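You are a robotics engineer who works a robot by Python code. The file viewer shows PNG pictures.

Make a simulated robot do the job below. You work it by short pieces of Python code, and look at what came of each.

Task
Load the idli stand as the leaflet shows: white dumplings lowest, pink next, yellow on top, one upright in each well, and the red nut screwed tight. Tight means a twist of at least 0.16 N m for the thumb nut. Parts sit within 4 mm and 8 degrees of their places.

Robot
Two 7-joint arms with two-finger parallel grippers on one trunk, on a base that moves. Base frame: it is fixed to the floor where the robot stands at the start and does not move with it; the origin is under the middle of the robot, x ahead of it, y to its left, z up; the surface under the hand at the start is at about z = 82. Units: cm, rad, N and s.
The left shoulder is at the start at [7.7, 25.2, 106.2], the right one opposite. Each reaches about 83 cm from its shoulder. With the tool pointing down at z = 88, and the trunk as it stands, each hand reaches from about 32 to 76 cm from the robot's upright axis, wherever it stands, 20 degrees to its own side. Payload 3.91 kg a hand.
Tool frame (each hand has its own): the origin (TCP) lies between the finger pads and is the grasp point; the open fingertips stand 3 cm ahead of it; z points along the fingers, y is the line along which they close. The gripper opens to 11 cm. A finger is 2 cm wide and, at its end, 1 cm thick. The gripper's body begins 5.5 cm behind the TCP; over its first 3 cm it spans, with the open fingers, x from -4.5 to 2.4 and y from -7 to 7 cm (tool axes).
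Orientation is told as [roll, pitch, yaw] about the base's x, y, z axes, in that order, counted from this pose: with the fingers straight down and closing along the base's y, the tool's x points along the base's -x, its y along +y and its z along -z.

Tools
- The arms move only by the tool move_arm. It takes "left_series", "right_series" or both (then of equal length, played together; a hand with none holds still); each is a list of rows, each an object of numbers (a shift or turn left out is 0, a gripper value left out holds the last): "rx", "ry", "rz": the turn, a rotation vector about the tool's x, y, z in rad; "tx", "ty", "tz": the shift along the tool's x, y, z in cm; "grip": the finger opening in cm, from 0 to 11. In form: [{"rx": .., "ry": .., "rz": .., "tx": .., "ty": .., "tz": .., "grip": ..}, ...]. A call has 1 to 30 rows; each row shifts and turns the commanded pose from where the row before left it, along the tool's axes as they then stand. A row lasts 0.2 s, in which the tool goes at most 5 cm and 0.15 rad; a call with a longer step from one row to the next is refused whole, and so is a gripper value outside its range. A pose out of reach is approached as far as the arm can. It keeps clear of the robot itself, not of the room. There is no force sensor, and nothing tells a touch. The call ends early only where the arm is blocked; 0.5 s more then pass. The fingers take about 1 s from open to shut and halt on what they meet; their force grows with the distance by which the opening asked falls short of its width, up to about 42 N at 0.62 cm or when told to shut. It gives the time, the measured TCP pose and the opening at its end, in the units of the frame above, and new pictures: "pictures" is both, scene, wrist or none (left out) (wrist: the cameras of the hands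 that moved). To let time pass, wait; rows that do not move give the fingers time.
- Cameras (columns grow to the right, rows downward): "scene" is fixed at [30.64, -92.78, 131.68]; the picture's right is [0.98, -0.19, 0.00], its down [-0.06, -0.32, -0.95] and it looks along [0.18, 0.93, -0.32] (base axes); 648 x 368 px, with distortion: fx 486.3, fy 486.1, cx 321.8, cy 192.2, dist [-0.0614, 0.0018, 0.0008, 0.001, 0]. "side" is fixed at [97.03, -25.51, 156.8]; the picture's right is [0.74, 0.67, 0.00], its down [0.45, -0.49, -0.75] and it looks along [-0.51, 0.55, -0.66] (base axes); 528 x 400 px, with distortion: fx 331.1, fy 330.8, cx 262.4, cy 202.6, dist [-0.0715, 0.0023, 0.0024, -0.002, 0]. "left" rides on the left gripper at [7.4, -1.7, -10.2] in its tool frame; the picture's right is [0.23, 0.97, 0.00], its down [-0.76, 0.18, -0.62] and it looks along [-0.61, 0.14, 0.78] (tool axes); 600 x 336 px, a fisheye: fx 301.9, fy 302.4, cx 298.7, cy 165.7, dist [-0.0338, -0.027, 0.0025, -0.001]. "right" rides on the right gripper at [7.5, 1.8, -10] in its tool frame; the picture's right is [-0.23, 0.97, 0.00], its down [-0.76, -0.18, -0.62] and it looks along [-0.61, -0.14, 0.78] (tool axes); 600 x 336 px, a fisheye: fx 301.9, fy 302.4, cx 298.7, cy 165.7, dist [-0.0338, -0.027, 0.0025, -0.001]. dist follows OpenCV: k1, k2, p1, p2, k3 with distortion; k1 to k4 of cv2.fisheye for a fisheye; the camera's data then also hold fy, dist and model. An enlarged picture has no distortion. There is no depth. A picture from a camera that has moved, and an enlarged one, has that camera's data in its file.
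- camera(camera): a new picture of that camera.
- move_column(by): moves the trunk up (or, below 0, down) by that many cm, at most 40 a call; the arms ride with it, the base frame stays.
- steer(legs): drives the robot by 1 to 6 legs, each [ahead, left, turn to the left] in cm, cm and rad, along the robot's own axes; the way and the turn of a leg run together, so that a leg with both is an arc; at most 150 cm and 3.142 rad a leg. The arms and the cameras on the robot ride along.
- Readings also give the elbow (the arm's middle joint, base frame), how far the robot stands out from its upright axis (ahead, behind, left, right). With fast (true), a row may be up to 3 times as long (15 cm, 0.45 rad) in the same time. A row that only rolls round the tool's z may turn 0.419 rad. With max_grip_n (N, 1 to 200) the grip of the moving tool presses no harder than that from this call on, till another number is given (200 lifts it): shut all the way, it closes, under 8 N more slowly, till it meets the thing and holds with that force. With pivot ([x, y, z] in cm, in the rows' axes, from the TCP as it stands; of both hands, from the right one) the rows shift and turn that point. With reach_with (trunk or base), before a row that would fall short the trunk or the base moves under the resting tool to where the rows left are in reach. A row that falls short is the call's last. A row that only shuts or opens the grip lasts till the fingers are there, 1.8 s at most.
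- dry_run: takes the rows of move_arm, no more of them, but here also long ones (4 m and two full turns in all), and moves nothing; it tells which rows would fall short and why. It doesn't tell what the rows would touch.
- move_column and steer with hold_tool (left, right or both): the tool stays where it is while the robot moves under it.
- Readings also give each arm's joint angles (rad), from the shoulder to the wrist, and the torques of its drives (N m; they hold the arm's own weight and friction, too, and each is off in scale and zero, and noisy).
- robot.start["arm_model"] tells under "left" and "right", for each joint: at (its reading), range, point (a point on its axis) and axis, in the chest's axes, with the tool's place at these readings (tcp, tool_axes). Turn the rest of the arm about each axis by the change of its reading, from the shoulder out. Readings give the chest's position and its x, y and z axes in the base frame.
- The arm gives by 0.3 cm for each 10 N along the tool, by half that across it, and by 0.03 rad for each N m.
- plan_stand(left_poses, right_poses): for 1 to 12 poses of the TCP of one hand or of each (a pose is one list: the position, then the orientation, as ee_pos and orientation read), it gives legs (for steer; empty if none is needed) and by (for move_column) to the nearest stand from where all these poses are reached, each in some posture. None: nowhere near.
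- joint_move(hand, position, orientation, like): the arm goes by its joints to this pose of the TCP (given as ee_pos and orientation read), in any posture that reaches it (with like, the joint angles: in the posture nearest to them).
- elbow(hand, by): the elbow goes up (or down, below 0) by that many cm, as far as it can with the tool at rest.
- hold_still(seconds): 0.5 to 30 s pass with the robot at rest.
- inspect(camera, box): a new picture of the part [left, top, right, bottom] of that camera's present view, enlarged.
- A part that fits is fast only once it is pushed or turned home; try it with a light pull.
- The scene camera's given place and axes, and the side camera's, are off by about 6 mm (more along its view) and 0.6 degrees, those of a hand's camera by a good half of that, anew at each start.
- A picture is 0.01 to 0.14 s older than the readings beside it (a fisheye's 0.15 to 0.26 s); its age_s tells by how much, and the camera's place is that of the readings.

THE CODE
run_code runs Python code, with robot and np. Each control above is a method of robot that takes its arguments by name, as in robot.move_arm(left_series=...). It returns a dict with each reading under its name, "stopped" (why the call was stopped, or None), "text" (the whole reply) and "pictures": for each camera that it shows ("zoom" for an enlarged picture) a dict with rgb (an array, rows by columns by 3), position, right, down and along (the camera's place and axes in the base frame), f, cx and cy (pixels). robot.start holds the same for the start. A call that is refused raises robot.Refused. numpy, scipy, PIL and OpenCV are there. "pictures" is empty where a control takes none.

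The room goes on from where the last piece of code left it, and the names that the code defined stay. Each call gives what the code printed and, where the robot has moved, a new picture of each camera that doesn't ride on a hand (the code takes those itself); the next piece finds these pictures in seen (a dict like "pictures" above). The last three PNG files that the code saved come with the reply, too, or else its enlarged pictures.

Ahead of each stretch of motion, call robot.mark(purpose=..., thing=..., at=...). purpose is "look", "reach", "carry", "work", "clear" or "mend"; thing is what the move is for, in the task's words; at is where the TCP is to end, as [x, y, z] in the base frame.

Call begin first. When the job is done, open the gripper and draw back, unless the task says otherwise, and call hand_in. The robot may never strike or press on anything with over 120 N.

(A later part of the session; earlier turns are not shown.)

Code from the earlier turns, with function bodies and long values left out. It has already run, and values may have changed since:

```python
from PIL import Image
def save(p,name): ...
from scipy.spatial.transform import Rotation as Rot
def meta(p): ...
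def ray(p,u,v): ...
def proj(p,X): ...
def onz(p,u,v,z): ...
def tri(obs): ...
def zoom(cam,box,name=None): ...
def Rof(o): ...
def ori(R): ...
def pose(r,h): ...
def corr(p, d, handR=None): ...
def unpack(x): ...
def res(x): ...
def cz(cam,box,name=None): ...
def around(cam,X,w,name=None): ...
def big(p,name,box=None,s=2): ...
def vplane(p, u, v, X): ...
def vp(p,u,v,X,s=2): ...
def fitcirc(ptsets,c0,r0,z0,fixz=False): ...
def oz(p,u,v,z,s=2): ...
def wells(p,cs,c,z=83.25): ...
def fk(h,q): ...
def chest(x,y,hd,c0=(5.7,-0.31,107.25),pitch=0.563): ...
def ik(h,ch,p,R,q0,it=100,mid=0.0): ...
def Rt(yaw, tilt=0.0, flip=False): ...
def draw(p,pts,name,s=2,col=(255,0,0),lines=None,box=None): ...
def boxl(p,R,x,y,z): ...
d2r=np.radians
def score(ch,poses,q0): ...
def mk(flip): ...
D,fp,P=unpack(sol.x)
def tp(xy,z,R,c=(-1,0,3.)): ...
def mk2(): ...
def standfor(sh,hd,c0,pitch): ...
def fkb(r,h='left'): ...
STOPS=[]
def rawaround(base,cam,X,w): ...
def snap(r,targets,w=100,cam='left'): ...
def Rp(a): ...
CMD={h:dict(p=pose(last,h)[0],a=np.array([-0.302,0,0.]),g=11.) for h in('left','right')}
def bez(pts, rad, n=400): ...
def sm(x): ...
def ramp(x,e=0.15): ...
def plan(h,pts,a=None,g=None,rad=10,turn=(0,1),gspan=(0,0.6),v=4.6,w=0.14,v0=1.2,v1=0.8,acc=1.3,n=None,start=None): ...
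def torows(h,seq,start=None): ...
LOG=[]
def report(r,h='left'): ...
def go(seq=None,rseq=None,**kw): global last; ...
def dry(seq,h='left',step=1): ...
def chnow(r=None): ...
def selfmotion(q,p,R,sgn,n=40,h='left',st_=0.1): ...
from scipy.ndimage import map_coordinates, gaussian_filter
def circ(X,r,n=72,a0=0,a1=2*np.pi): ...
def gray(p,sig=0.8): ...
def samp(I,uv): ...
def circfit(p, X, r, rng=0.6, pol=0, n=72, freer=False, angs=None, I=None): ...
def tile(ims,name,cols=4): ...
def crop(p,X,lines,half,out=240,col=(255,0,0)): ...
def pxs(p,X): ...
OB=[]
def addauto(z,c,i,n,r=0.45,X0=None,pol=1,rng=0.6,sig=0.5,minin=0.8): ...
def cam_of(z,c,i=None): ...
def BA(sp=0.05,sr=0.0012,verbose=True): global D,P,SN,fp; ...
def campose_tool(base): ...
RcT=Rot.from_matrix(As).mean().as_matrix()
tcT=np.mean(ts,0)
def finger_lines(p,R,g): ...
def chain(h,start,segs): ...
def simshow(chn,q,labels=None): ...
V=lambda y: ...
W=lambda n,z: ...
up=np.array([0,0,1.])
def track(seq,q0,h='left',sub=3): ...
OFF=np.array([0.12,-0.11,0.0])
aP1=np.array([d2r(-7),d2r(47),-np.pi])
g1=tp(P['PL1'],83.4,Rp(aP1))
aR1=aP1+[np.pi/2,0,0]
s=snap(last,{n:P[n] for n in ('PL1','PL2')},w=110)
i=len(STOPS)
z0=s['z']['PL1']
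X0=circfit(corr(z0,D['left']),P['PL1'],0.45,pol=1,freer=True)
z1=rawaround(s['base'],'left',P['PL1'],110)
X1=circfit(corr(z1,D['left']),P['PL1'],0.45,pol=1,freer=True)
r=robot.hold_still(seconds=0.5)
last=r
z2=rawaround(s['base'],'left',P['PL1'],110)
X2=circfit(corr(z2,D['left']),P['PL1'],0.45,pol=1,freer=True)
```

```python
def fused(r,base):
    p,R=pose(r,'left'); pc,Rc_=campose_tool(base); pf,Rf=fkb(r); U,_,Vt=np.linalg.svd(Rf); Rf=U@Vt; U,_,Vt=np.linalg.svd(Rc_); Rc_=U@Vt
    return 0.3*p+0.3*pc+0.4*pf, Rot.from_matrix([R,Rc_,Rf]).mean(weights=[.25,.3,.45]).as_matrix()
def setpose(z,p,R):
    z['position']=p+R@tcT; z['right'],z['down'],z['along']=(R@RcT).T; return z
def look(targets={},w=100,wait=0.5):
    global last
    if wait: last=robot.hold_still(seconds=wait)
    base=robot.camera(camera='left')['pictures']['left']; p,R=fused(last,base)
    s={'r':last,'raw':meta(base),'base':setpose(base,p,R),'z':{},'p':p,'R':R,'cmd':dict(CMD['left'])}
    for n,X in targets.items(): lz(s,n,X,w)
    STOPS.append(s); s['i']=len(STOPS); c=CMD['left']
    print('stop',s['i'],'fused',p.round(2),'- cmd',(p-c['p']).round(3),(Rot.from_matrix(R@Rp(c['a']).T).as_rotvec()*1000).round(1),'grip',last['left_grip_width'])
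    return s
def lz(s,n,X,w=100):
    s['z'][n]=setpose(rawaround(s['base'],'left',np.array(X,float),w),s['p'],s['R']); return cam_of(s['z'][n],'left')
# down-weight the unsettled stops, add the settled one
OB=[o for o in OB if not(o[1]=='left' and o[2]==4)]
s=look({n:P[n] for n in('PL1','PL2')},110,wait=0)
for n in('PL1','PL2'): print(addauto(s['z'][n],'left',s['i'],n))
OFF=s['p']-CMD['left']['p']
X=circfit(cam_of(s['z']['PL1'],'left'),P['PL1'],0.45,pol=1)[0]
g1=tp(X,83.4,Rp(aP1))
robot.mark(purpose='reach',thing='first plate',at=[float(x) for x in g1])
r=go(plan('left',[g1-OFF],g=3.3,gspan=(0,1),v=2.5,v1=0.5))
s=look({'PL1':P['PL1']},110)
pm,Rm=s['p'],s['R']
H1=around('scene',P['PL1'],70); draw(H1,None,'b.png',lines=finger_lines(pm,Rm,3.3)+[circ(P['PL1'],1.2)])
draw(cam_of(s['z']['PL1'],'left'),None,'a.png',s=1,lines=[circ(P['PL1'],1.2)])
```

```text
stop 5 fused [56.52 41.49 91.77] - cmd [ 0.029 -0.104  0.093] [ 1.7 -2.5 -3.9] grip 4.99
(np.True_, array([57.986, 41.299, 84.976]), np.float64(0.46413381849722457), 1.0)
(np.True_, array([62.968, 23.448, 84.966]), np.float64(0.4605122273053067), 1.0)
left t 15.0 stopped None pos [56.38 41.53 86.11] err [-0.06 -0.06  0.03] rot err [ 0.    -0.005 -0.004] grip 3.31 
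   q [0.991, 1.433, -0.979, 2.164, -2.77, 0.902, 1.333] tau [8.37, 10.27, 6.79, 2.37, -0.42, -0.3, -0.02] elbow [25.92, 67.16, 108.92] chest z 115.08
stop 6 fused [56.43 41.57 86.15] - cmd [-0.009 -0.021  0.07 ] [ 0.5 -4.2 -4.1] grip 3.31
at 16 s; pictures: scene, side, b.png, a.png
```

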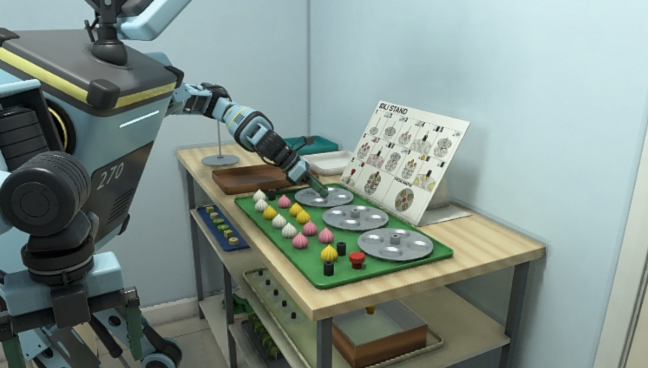

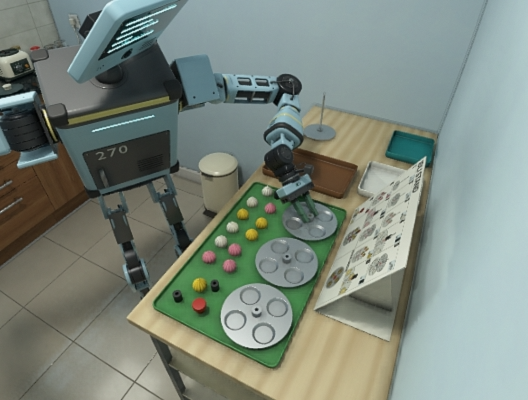

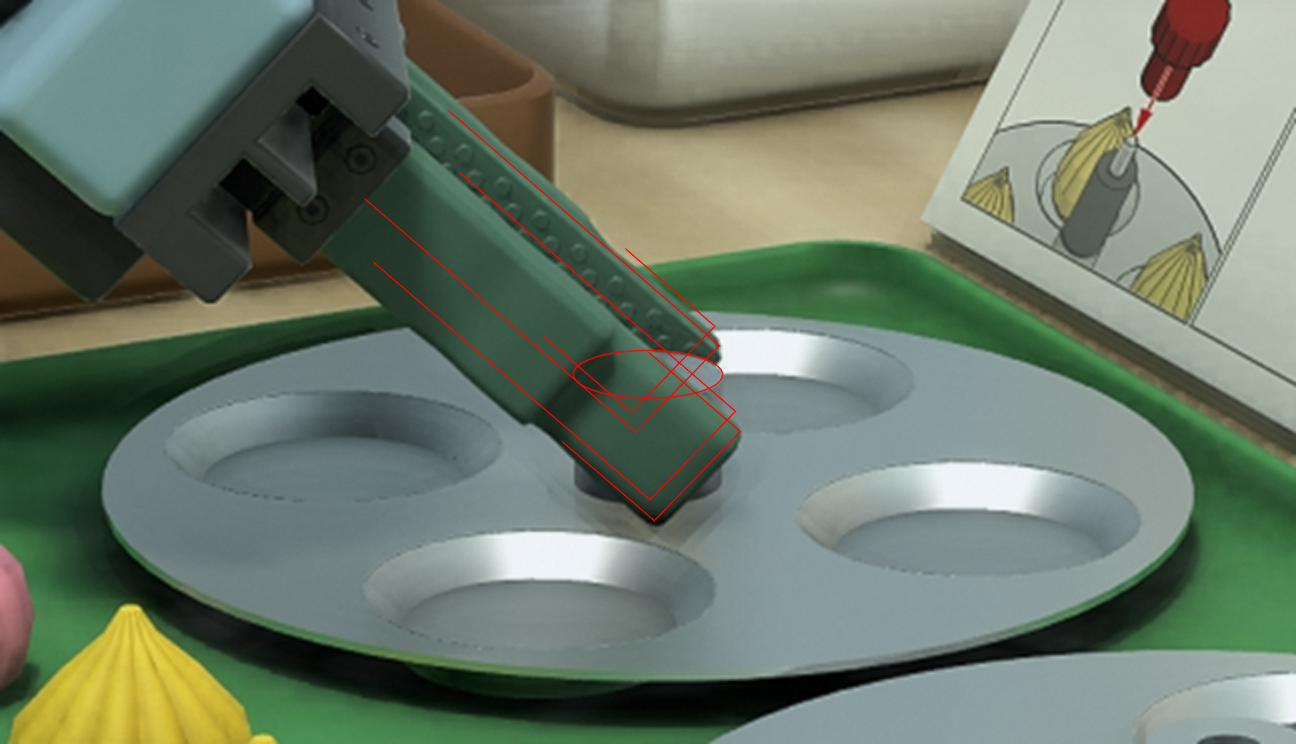

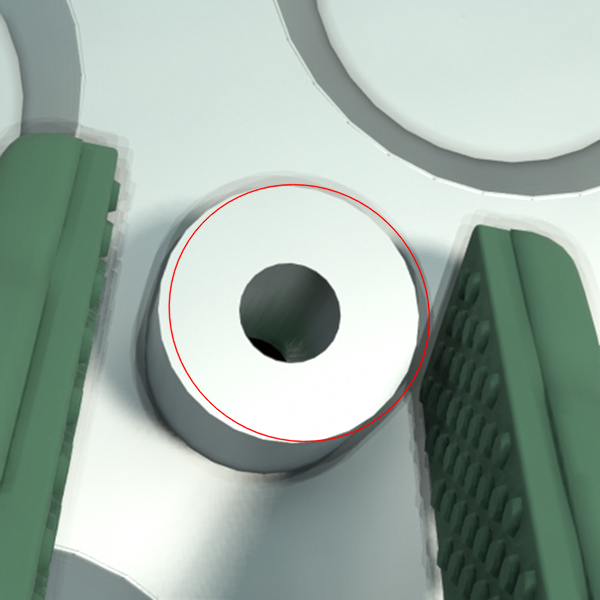

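```python
print(addauto(s['z']['PL1'],'left',s['i'],'PL1'))
def grip(g,N=None,extra=0):
    global last
    kw={} if N is None else dict(max_grip_n=N)
    r=robot.move_arm(left_series=[dict(grip=g)]+[{} for _ in range(extra)],**kw); last=r; CMD['left']['g']=g; report(r); return r
r=grip(0,20)
s=look({'H':P['PL1']},110); q=cam_of(s['z']['H'],'left')
X,rr,e,inl=circfit(q,P['PL1'],0.46,pol=1,freer=True); print(X,rr,inl)
HT=s['R'].T@(X-s['p']); AX=s['R'].T@up; print('hole in tool',HT,AX); Rpick=s['R']
draw(q,None,'a.png',s=1,lines=[circ(X,1.2),circ(X-[0,0,2.76],.46)])
```

```text
(np.True_, array([57.985, 41.373, 84.976]), np.float64(0.46427070061250764), 1.0)
left t 16.5 stopped None pos [56.38 41.53 86.12] err [-0.06 -0.06  0.04] rot err [ 0.    -0.005 -0.004] grip 2.21 
   q [0.991, 1.433, -0.979, 2.164, -2.77, 0.902, 1.333] tau [7.51, 9.1, 6.12, 2.32, -0.2, -0.18, -0.07] elbow [25.92, 67.16, 108.92] chest z 115.08
stop 7 fused [56.43 41.57 86.16] - cmd [-0.016 -0.021  0.074] [-0.2 -5.5 -3.1] grip 2.21
[57.987 41.432 84.976] 0.46466823472461666 1.0
hole in tool [ 0.192 -0.057  1.952] [ 0.735 -0.    -0.678]
at 17 s; pictures: scene, side, a.png
```

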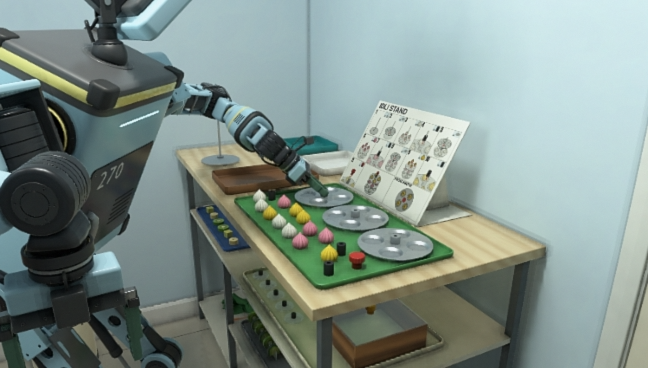

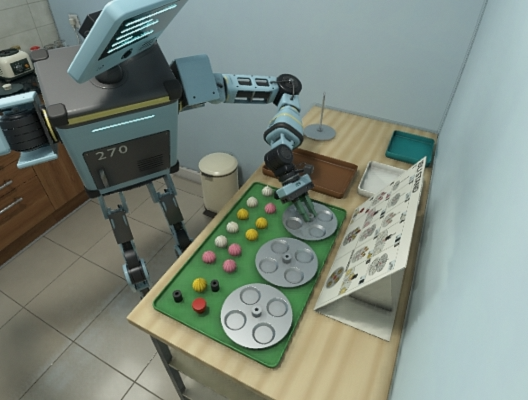

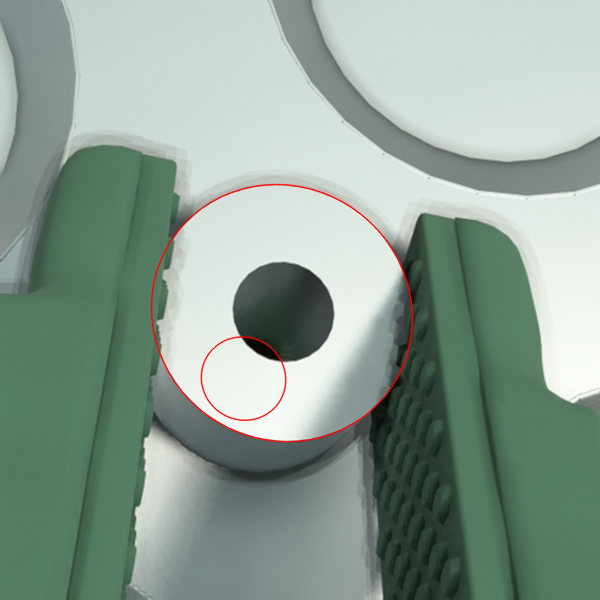

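```python
def dirv(deg): return np.array([np.cos(d2r(deg)),np.sin(d2r(deg)),0])
ROD=P['RT'][:2].copy(); RTZ=P['RT'][2]
top=np.array([*ROD,RTZ+2.76+1.3])-Rp(aR1)@HT
stop=top+14*dirv(-20)
p0=CMD['left']['p']
seq=plan('left',[p0+[0,1,12],np.array([52,68,stop[2]]),stop],a=aR1,rad=[(9,12),(16,14)],turn=(0.05,0.97),v=4.2,v0=0.6)
simshow([seq],last['left_joint angles']); dry(seq)
print(np.array([x['p'] for x in seq]).round(1))
save(s['base'],'a.png')
```

```text
0 17 q [ 1.29  2.18 -1.12  1.8  -2.07  1.29  1.67] el [  9.  68. 126.] lowest [ 25.  67. 110.] margin 0.13 J5 err 0.00
17 every row is in reach
[[ 56.4  41.7  87.3]
 [ 56.4  41.9  89.8]
 [ 56.3  42.9  93.4]
 [ 56.   45.2  96.8]
 [ 55.4  48.3  99.3]
 [ 54.8  51.8 101.1]
 [ 54.2  55.4 102.4]
 [ 53.4  59.2 103.5]
 [ 52.4  62.9 104.5]
 [ 51.1  66.6 105.3]
 [ 49.6  70.2 105.9]
 [ 47.8  73.7 106.3]
 [ 45.9  77.2 106.5]
 [ 43.8  80.4 106.5]
 [ 42.1  82.9 106.5]
 [ 41.   84.7 106.5]
 [ 40.3  85.7 106.5]]
at 17 s; pictures: scene, side, a.png
```

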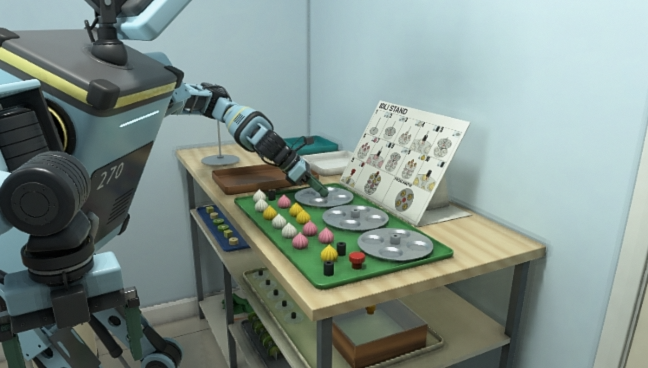

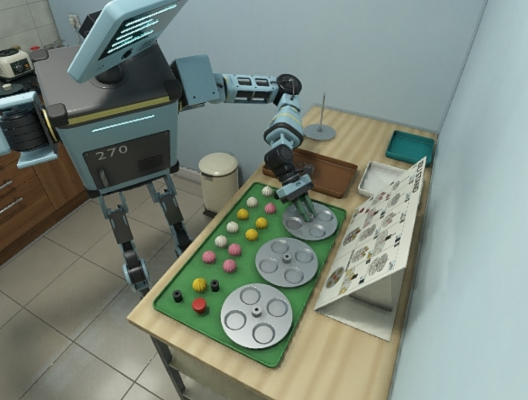

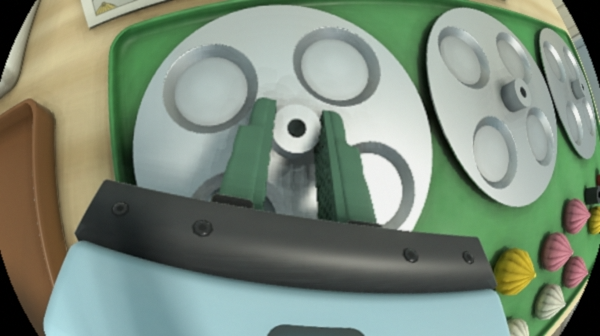

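```python
SCb=robot.camera(camera='scene')['pictures']['scene']; SDb=robot.camera(camera='side')['pictures']['side']
RZ_side=rawaround(SDb,'side',np.array([*ROD,97]),88); RZ_scene=rawaround(SCb,'scene',np.array([*ROD,93]),108)
robot.mark(purpose='carry',thing='first plate',at=[float(x) for x in np.array([*ROD,83.9+2.76])-Rp(aR1)@HT])
r=go(seq)
s=look({'RT':P['RT']},100); q=cam_of(s['z']['RT'],'left')
def rodlines(q,xy,z0,z1,r=0.4):
    d=np.array([*xy,0])-[*q['position'][:2],0]; d/=np.linalg.norm(d); t=np.array([d[1],-d[0],0])
    return [np.array([[*xy,z0],[*xy,z1]])+sg*r*t for sg in(1,-1)]
draw(q,[P['RT']],'b.png',s=2,lines=rodlines(q,ROD,84,RTZ-.3)+[circ([*ROD,RTZ-.3],.4)])
big(s['base'],'a.png')
qh=lz(s,'H',s['p']+s['R']@HT,110); X,rr,e,inl=circfit(qh,s['p']+s['R']@HT,0.46,pol=1,freer=True); print('hole in tool',s['R'].T@(X-s['p']),rr,inl,'axis',s['R']@AX)
```

```text
left t 21.1 stopped None pos [ 40.37  85.65 106.54] err [ 0.08 -0.09 -0.01] rot err [ 0.003 -0.001 -0.001] grip 2.21 
   q [1.304, 2.178, -1.117, 1.808, -2.075, 1.295, 1.663] tau [0.13, 11.03, 7.23, -2.68, -0.85, 0.05, -0.03] elbow [8.76, 68.77, 126.31] chest z 114.87
stop 8 fused [ 40.45  85.67 106.55] - cmd [ 0.167 -0.065  0.002] [ 1.4 -1.4 -3. ] grip 2.21
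hole in tool [ 0.19  -0.058  1.951] 0.46624605819570647 0.7916666666666666 axis [-0.001  0.004  1.   ]
at 22 s; pictures: scene, side, b.png, a.png
```

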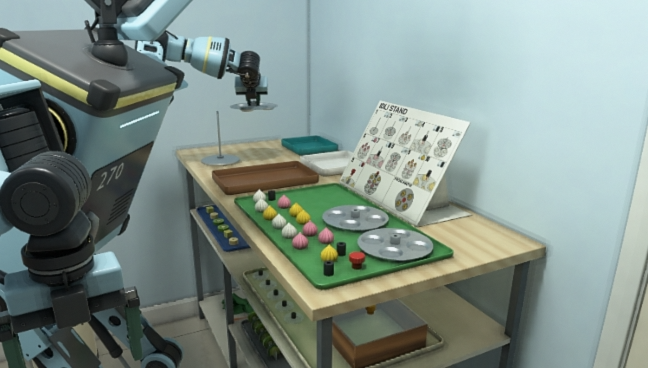

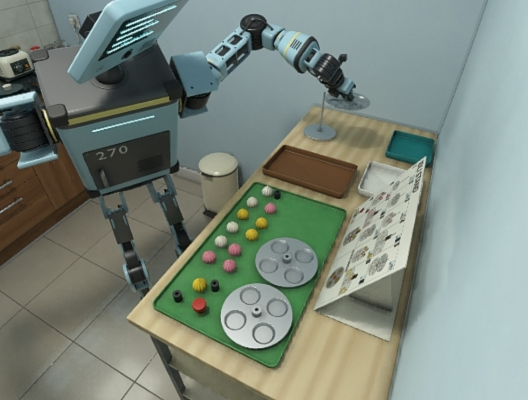

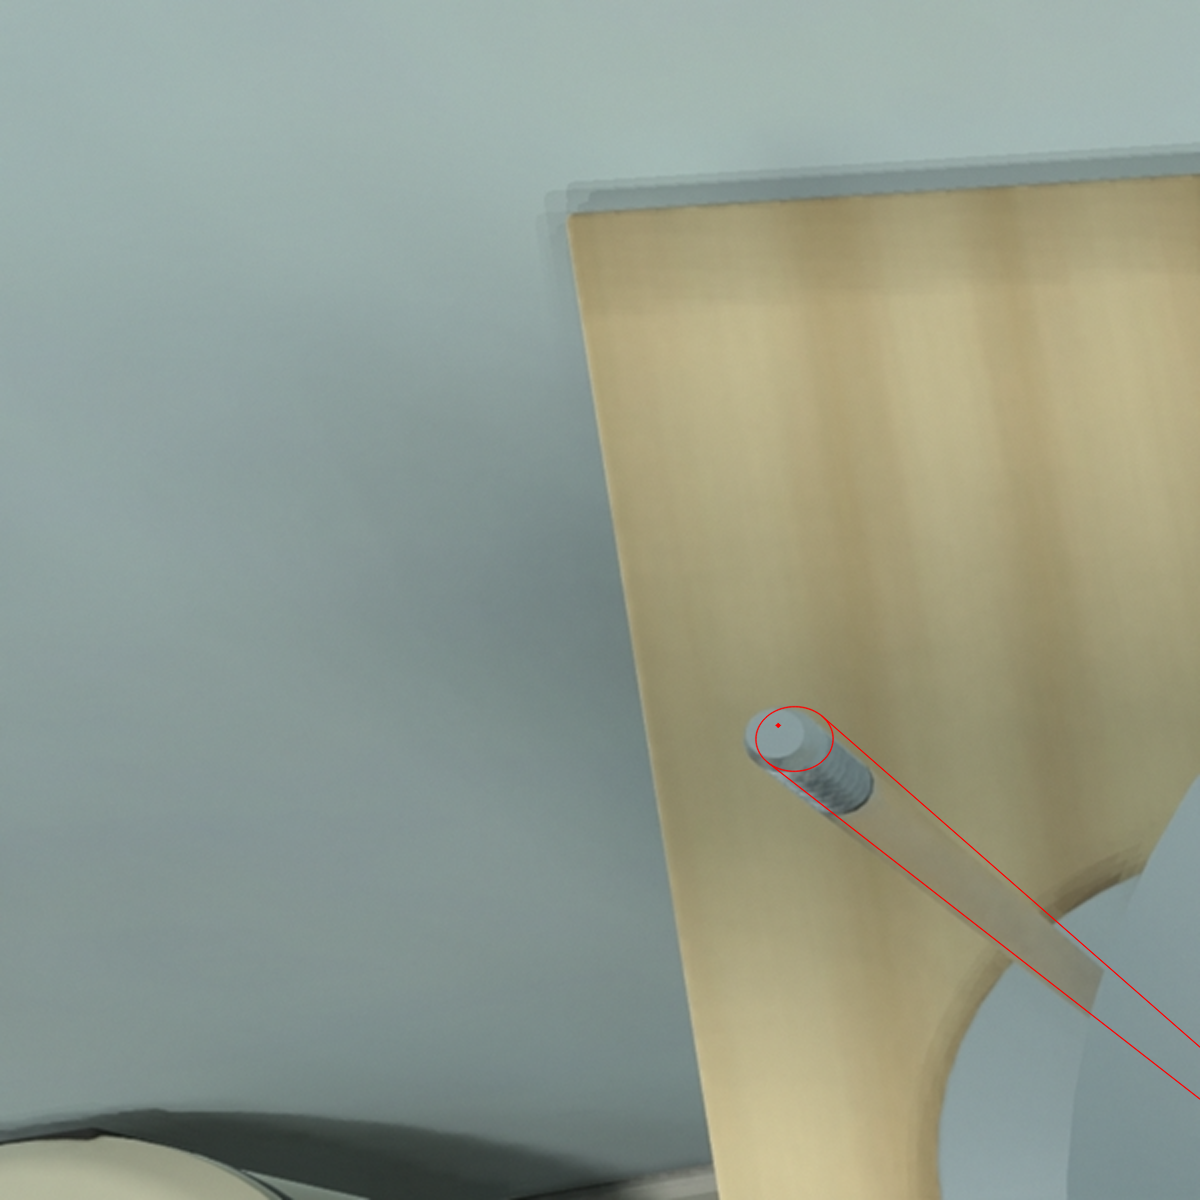

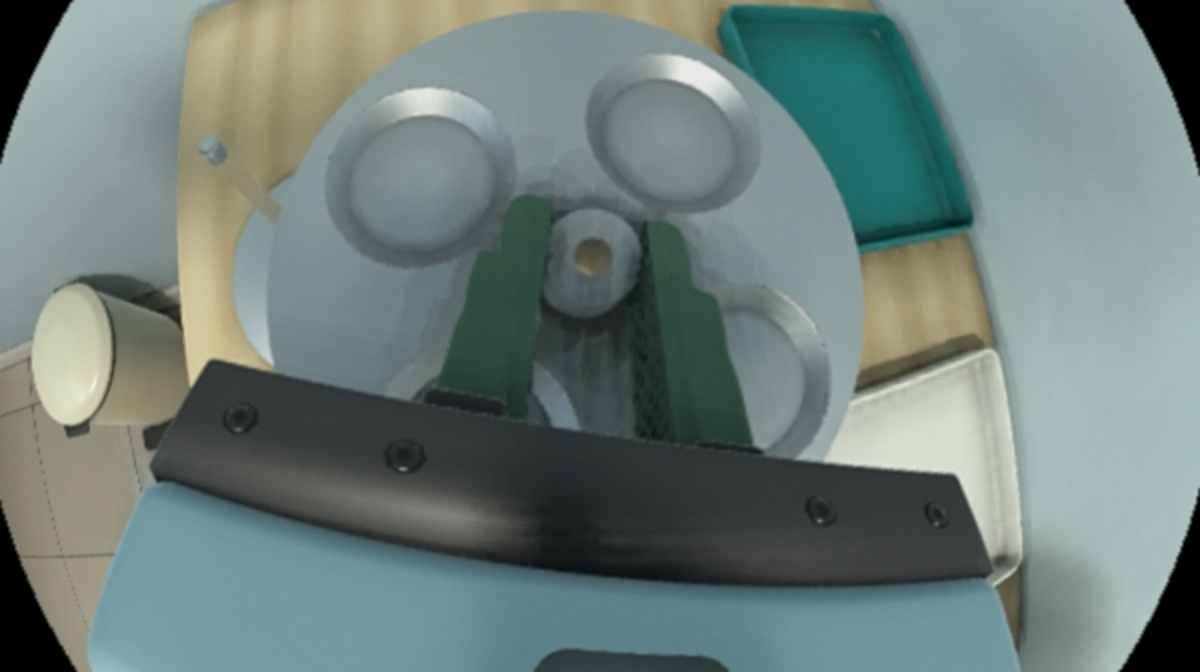

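```python
X0=onz(q,386.7,366.7,RTZ); X,rr,e,inl=circfit(q,X0,0.29,rng=0,freer=True); print('flat',X0,X,rr,e,inl)
ims=[crop(q,X,[circ(X,rr,24)],0.8*pxs(q,X),400)]
for z,c in((RZ_side,'side'),(RZ_scene,'scene')):
    qq=corr(z,D[c]); ims.append(crop(qq,P['RT']-[0,0,.4],[circ(P['RT'],0.29,12)],1.3*pxs(qq,X),400))
tile(ims,'a.png',3)
Hc=s['p']+s['R']@HT; PC=Hc-[0,0,1.8]; print(PC)
def rimshow(PC,n1='b.png',n2='c.png'):
    out=[]
    for c,w,nm in(('side',88,n1),('scene',108,n2)):
        z=rawaround(SCb if c=='scene' else SDb,c,PC+[-3,0,0],w); qq=corr(z,D[c]); draw(qq,circ(PC,8.75,40),nm,s=2); out.append(z)
    return out
RIM8=rimshow(PC)
```

```text
flat [ 27.238  91.964 101.297] [ 27.242  91.976 101.297] 0.29567428973728616 0.022209183565436108 1.0
[ 40.591  87.226 103.562]
at 22 s; pictures: a.png, b.png, c.png
```

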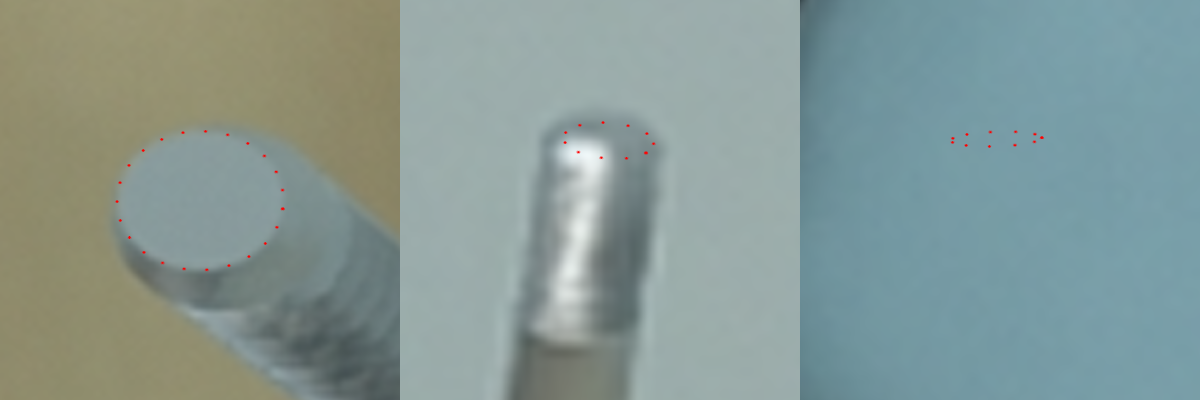

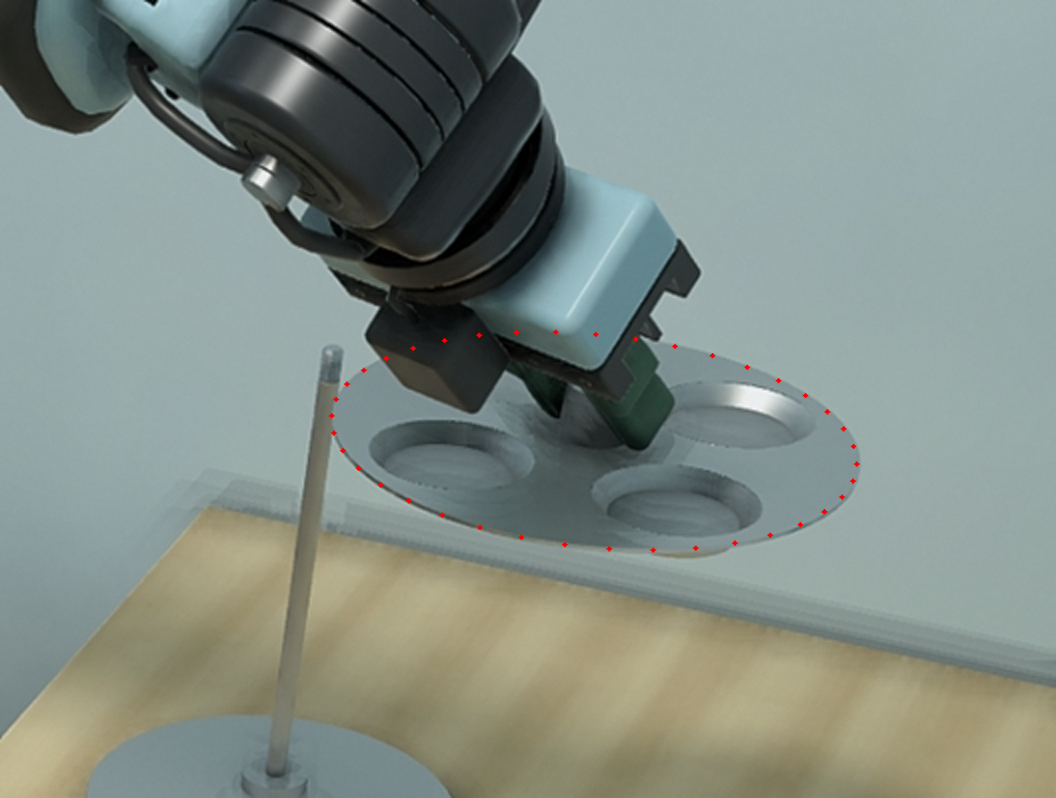

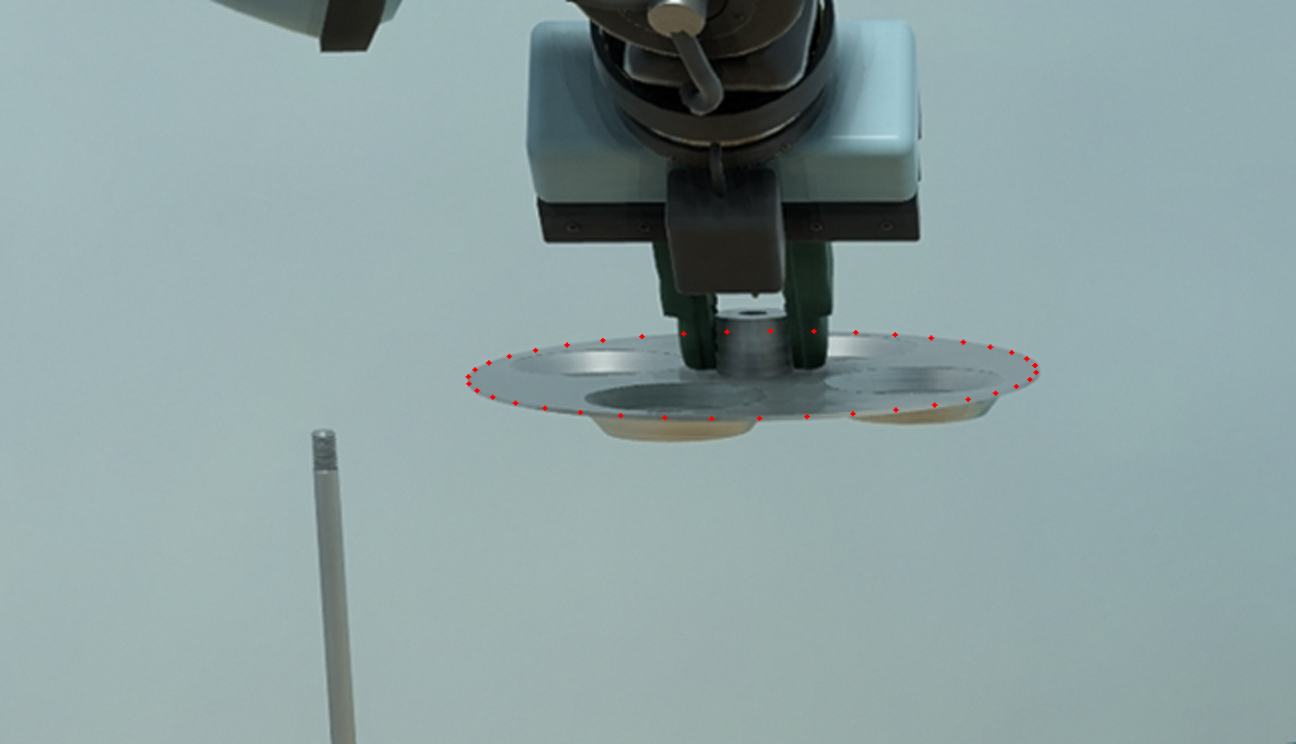

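```python
RTh=X.copy()
qs_=corr(RIM8[1],D['scene']); qd_=corr(RIM8[0],D['side'])
def rodcenter(qq,xy,z,r=0.4):
    # lateral offset (cm) of a vertical bar's silhouette centre at height z
    I=qq['rgb'].astype(float); X=np.array([*xy,z]); d=X-qq['position']; d[2]=0; d/=np.linalg.norm(d); t=np.array([d[1],-d[0],0])
    xs=np.arange(-r-.45,r+.45,.005); prof=0
    for dz in np.linspace(-.5,.5,21):
        uv=proj(qq,X+[0,0,dz]+xs[:,None]*t); prof=prof+np.stack([samp(I[...,k],uv) for k in range(3)],1)
    g=np.linalg.norm(np.gradient(gaussian_filter(prof,(5,0)),axis=0),axis=1); a=xs[np.argmax(g*(xs<-r*.4))]; b=xs[np.argmax(g*(xs>r*.4))]
    return round((a+b)/2,3),round(b-a,3),t.round(2)
for qq in(qs_,qd_): print([rodcenter(qq,RTh[:2],z) for z in(99,94,91)])
for qq in(qs_,qd_):
    X_,rr,e,inl=circfit(qq,PC,8.8,rng=0,freer=True,n=200); print('rim',(X_-PC),rr,e,inl)
ims=[crop(qs_,Hc,[circ(Hc,.46,16),circ(Hc,1.2,24)],1.6*pxs(qs_,Hc),400),crop(qs_,RTh-[0,0,.5],[circ(RTh,.295,12)],1.6*pxs(qs_,Hc),400),crop(qd_,RTh-[0,0,.5],[circ(RTh,.295,12)],1.6*pxs(qd_,Hc),400)]
tile(ims,'a.png',3)
```

```text
[(np.float64(0.05), np.float64(0.79), array([1.  , 0.02, 0.  ])), (np.float64(0.035), np.float64(0.78), array([1.  , 0.02, 0.  ])), (np.float64(0.015), np.float64(0.78), array([1.  , 0.02, 0.  ]))]
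[(np.float64(-0.017), np.float64(0.685), array([0.86, 0.51, 0.  ])), (np.float64(0.018), np.float64(0.795), array([0.86, 0.51, 0.  ])), (np.float64(0.013), np.float64(0.795), array([0.86, 0.51, 0.  ]))]
rim [ 0.043 -0.263  0.   ] 8.900309597185485 0.4857517933666451 0.72
rim [ 0.09  -0.027  0.   ] 8.859378285461446 0.3109822179929662 0.685
at 22 s; pictures: a.png
```

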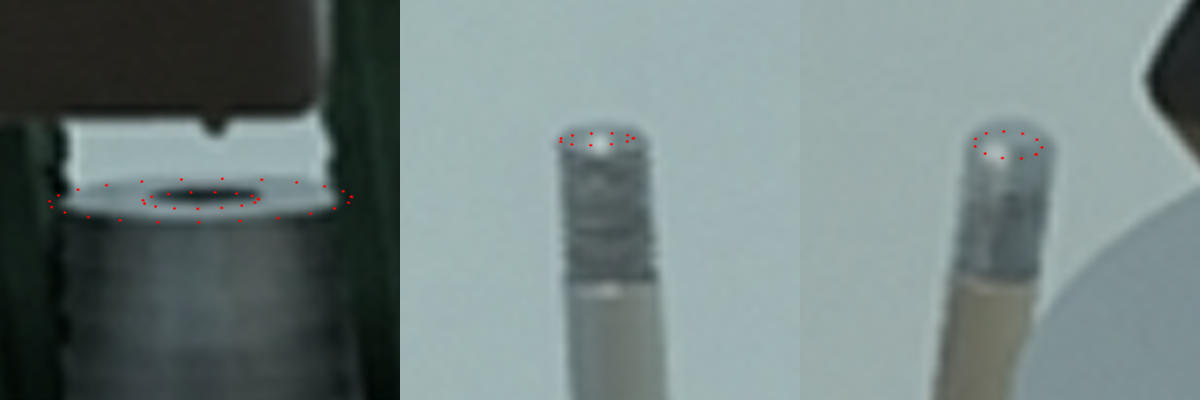

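```python
OB.append((s['z']['RT'],'left',s['i'],'RT',proj(q,RTh)[0],0.5))
ROD=np.array([27.25,91.96]); RTZ=101.35
def goal_for(point,HT,s):
    # commanded TCP that puts the tool point HT at 'point', with the offsets seen at stop s
    return np.array(point)-s['R']@HT-(s['p']-s['cmd']['p'])
tg=goal_for([*ROD,RTZ+2.76+0.6],HT,s)
r=go(plan('left',[tg+[0,0,0.7],tg],rad=[(3,0.7)],v=4,v1=0.4))
s=look(); Hc=s['p']+s['R']@HT; print('hole',Hc,'off',Hc[:2]-ROD,'axis',s['R']@AX)
qh=lz(s,'H',Hc,100); draw(qh,None,'a.png',s=1,lines=[circ([*ROD,RTZ],.295),circ(Hc-[0,0,2.76],.46)])
def scenecheck(Hc,name='b.png',r=0.46,R=1.2):
    z=rawaround(SCb,'scene',Hc-[0,0,3],100); qq=corr(z,D['scene'])
    Image.fromarray(crop(qq,Hc-[0,0,2.5],[circ(Hc+[.045,0,.03],r,12),circ(Hc+[.045,0,.03],R,20),circ([ROD[0]+.05,ROD[1],RTZ],.295,8)],4*pxs(qq,Hc),900)).save(name); return qq
qq=scenecheck(Hc); print(rodcenter(qq,ROD,97))
z=rawaround(SDb,'side',Hc-[0,0,1.8],88); qd_=corr(z,D['side']); X_,rr,e,inl=circfit(qd_,Hc-[0,0,1.8],8.85,rng=0,freer=True,n=200); print('rim side',(X_-Hc),rr,e,inl)
```

```text
left t 23.2 stopped None pos [ 27.13  90.47 105.93] err [ 0.19 -0.    0.03] rot err [ 0.002 -0.001 -0.005] grip 2.17 
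   q [1.459, 2.492, -1.422, 1.909, -2.089, 1.028, 1.538] tau [-5.5, 8.59, 7.51, -2.95, -0.74, -0.07, 0.0] elbow [-1.59, 65.16, 128.15] chest z 115.05
stop 9 fused [ 27.06  90.5  105.86] - cmd [ 0.119  0.03  -0.035] [ 2.6 -1.1 -2.6] grip 2.16
hole [ 27.202  92.057 104.675] off [-0.048  0.097] axis [-0.001  0.003  1.   ]
(np.float64(0.05), np.float64(0.79), array([1.  , 0.02, 0.  ]))
rim side [ 0.201 -0.049 -1.8  ] 8.858787921337687 0.3192735736135604 0.74
at 24 s; pictures: scene, side, a.png, b.png
```

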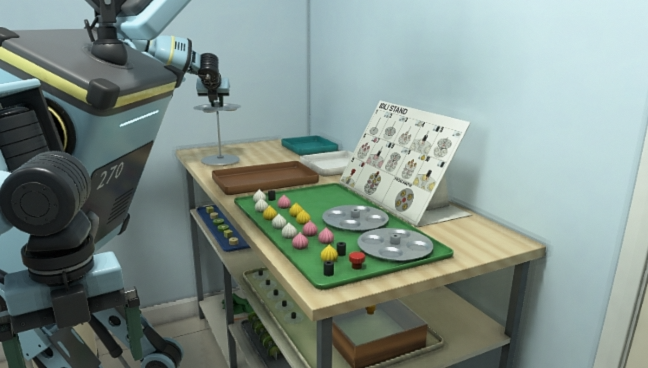

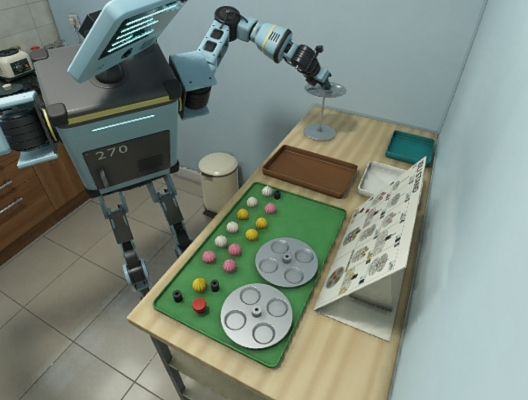

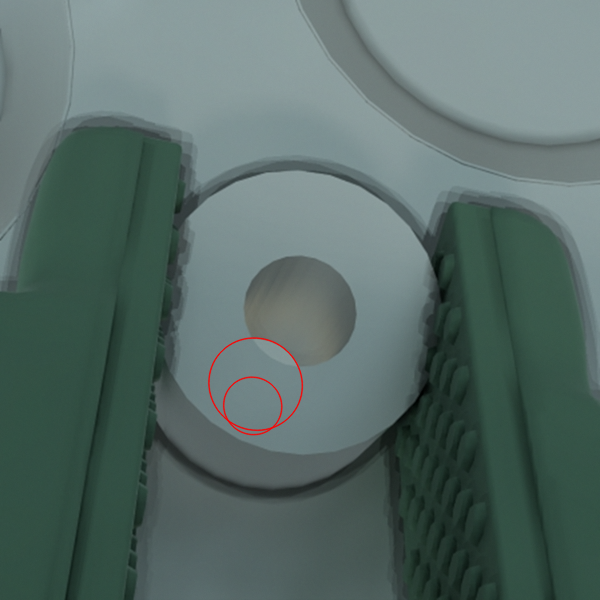

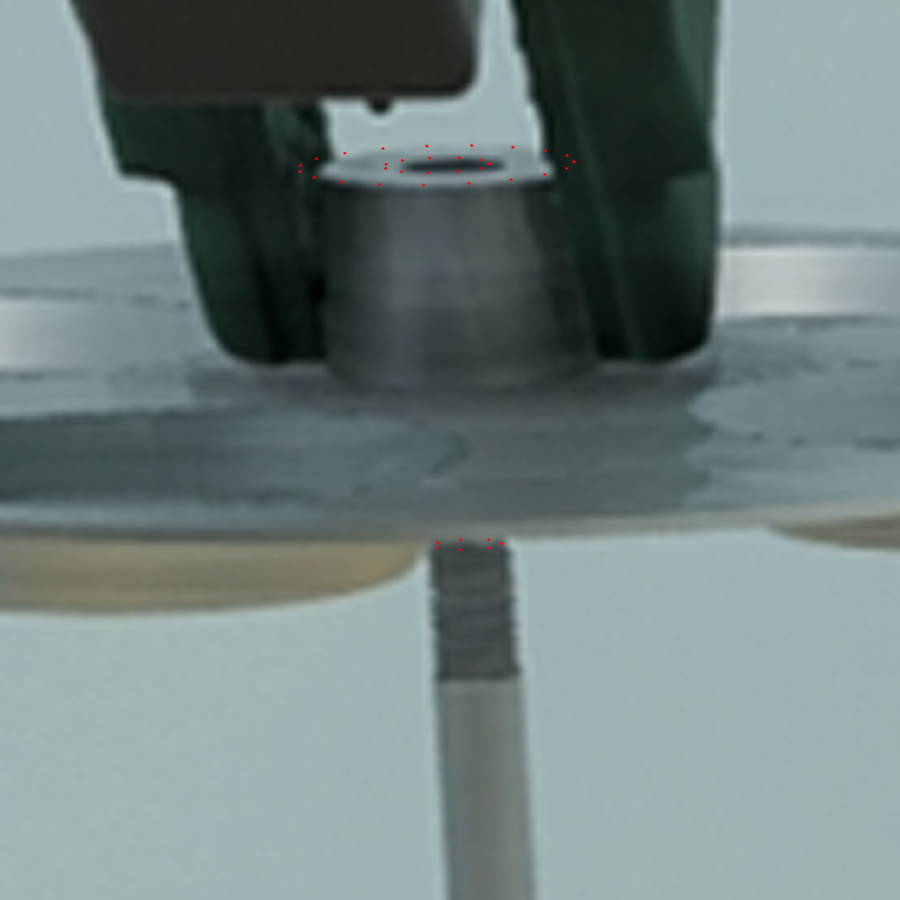

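```python
def line(deltas,g=None):
    c=CMD['left']; out=[];p=c['p'].copy()
    for d in deltas: p=p+np.array(d,float); out.append(dict(p=p.copy(),a=c['a'].copy(),g=c['g'] if g is None else g))
    return out
tau0=np.array(last['left_joint torques']); z0=pose(last,'left')[0]
r=go(line([(-.1,-.1,-.1),(0,0,-.15),(0,0,-.25),(0,0,-.3),(0,0,-.3),(0,0,-.3)]))
s=look(); Hc=s['p']+s['R']@HT; print('hole',Hc,'off',Hc[:2]-ROD,'axis',s['R']@AX, 'dtau',np.array(last['left_joint torques'])-tau0)
qh=lz(s,'H',Hc,100); X,rr,e,inl=circfit(qh,Hc,0.465,rng=.2,freer=True); print('hole in tool',s['R'].T@(X-s['p']),rr,inl)
draw(qh,None,'a.png',s=1,lines=[circ(Hc,.46)])
qq=scenecheck(Hc); print(rodcenter(qq,ROD,97))
```

```text
left t 25.2 stopped None pos [ 26.93  90.49 104.42] err [ 0.09  0.12 -0.08] rot err [ 0.005 -0.001 -0.003] grip 2.16 
   q [1.471, 2.482, -1.459, 1.92, -2.129, 1.019, 1.573] tau [-5.43, 8.03, 7.35, -2.84, -0.76, -0.06, 0.02] elbow [-1.61, 65.39, 127.36] chest z 115.05
stop 10 fused [ 26.99  90.41 104.48] - cmd [ 0.144  0.035 -0.021] [ 2.3 -2.1 -3.2] grip 2.16
hole [ 27.129  91.962 103.288] off [-0.121  0.002] axis [-0.002  0.003  1.   ] dtau [-0.4   0.52  0.19  0.35  0.1   0.08 -0.06]
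hole in tool [ 0.191 -0.057  1.952] 0.46616609747974846 1.0
(np.float64(0.035), np.float64(0.79), array([1.  , 0.02, 0.  ]))
at 26 s; pictures: scene, side, a.png, b.png
```

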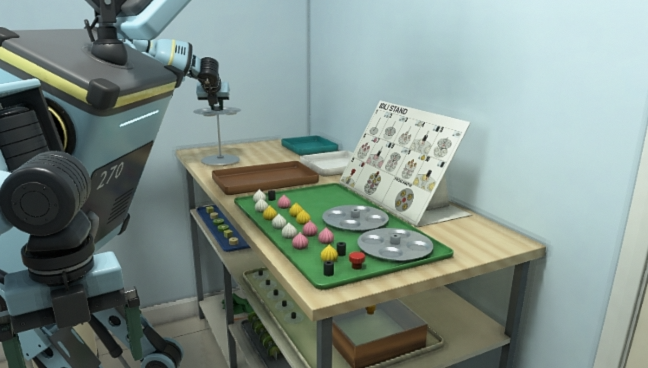

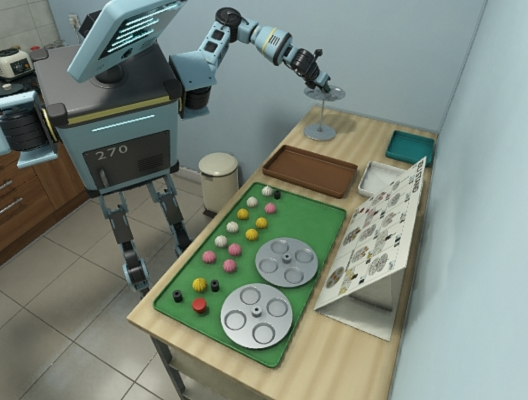

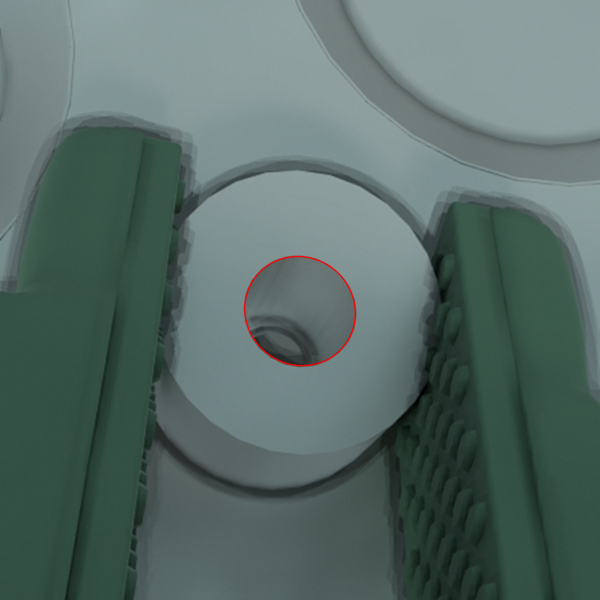

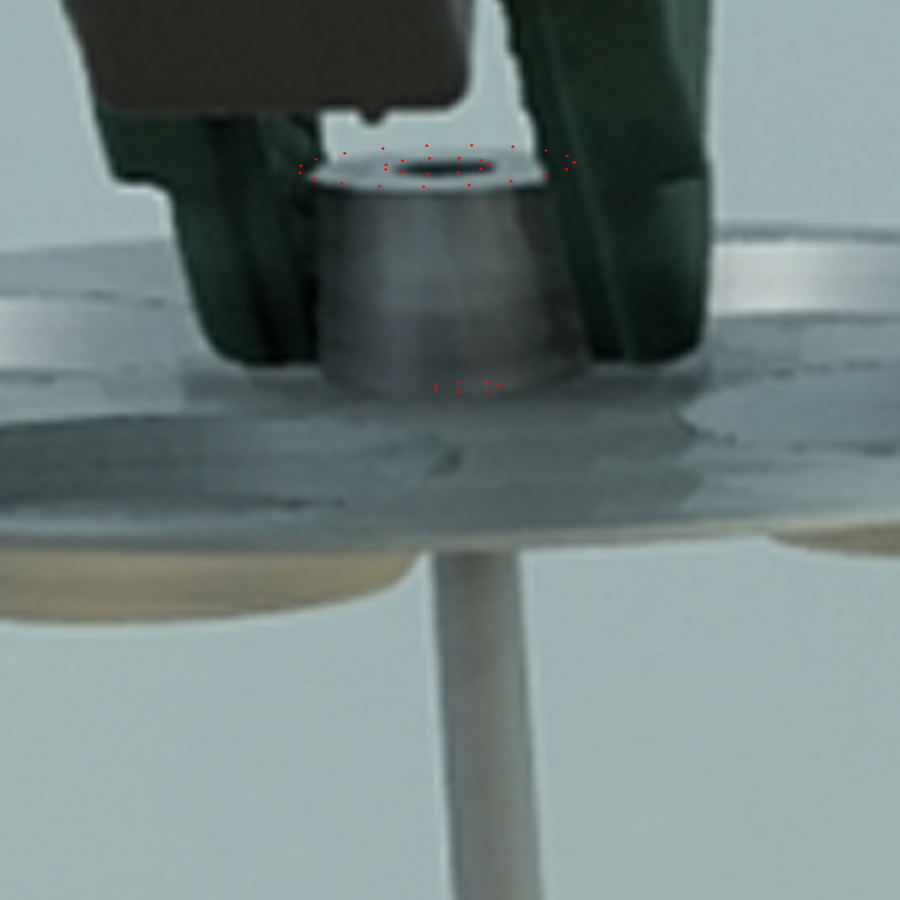

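```python
seq=plan('left',[CMD['left']['p']+[0.02,0,86.78-Hc[2]]],v=1.8,v0=0.6,v1=0.3,acc=0.5); simshow([seq],last['left_joint angles'])
r=go(seq)
s=look(); Hc=s['p']+s['R']@HT; print('hole',Hc,'off',Hc[:2]-ROD,'axis',s['R']@AX)
big(s['base'],'a.png')
z=rawaround(SCb,'scene',np.array([*ROD,92]),108); qq=corr(z,D['scene']); draw(qq,[[*ROD,RTZ],Hc],'b.png'); print([rodcenter(qq,ROD,zz) for zz in(99,)])
z=rawaround(SDb,'side',np.array([*ROD,92]),88); qd_=corr(z,D['side']); draw(qd_,circ(Hc-[0,0,1.8],8.8,40),'c.png')
```

```text
0 12 q [ 1.67  2.26 -1.93  1.84 -2.55  0.93  1.94] el [  2.  69. 120.] lowest [  2.  69. 120.] margin 0.09 J2 err 0.00
left t 28.5 stopped None pos [27.03 90.3  87.93] err [ 0.17 -0.07 -0.06] rot err [ 0.004 -0.002 -0.004] grip 2.16 
   q [1.658, 2.257, -1.929, 1.841, -2.553, 0.923, 1.958] tau [-4.58, 5.81, 6.28, -1.02, -0.63, 0.36, 0.01] elbow [2.17, 69.13, 120.12] chest z 115.05
stop 11 fused [26.96 90.32 87.96] - cmd [ 0.094 -0.049 -0.029] [ 3.  -0.9 -3.2] grip 2.16
hole [27.097 91.878 86.773] off [-0.153 -0.082] axis [-0.001  0.002  1.   ]
[(np.float64(-0.127), np.float64(1.335), array([1.  , 0.02, 0.  ]))]
at 29 s; pictures: scene, side, a.png, b.png, c.png
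```

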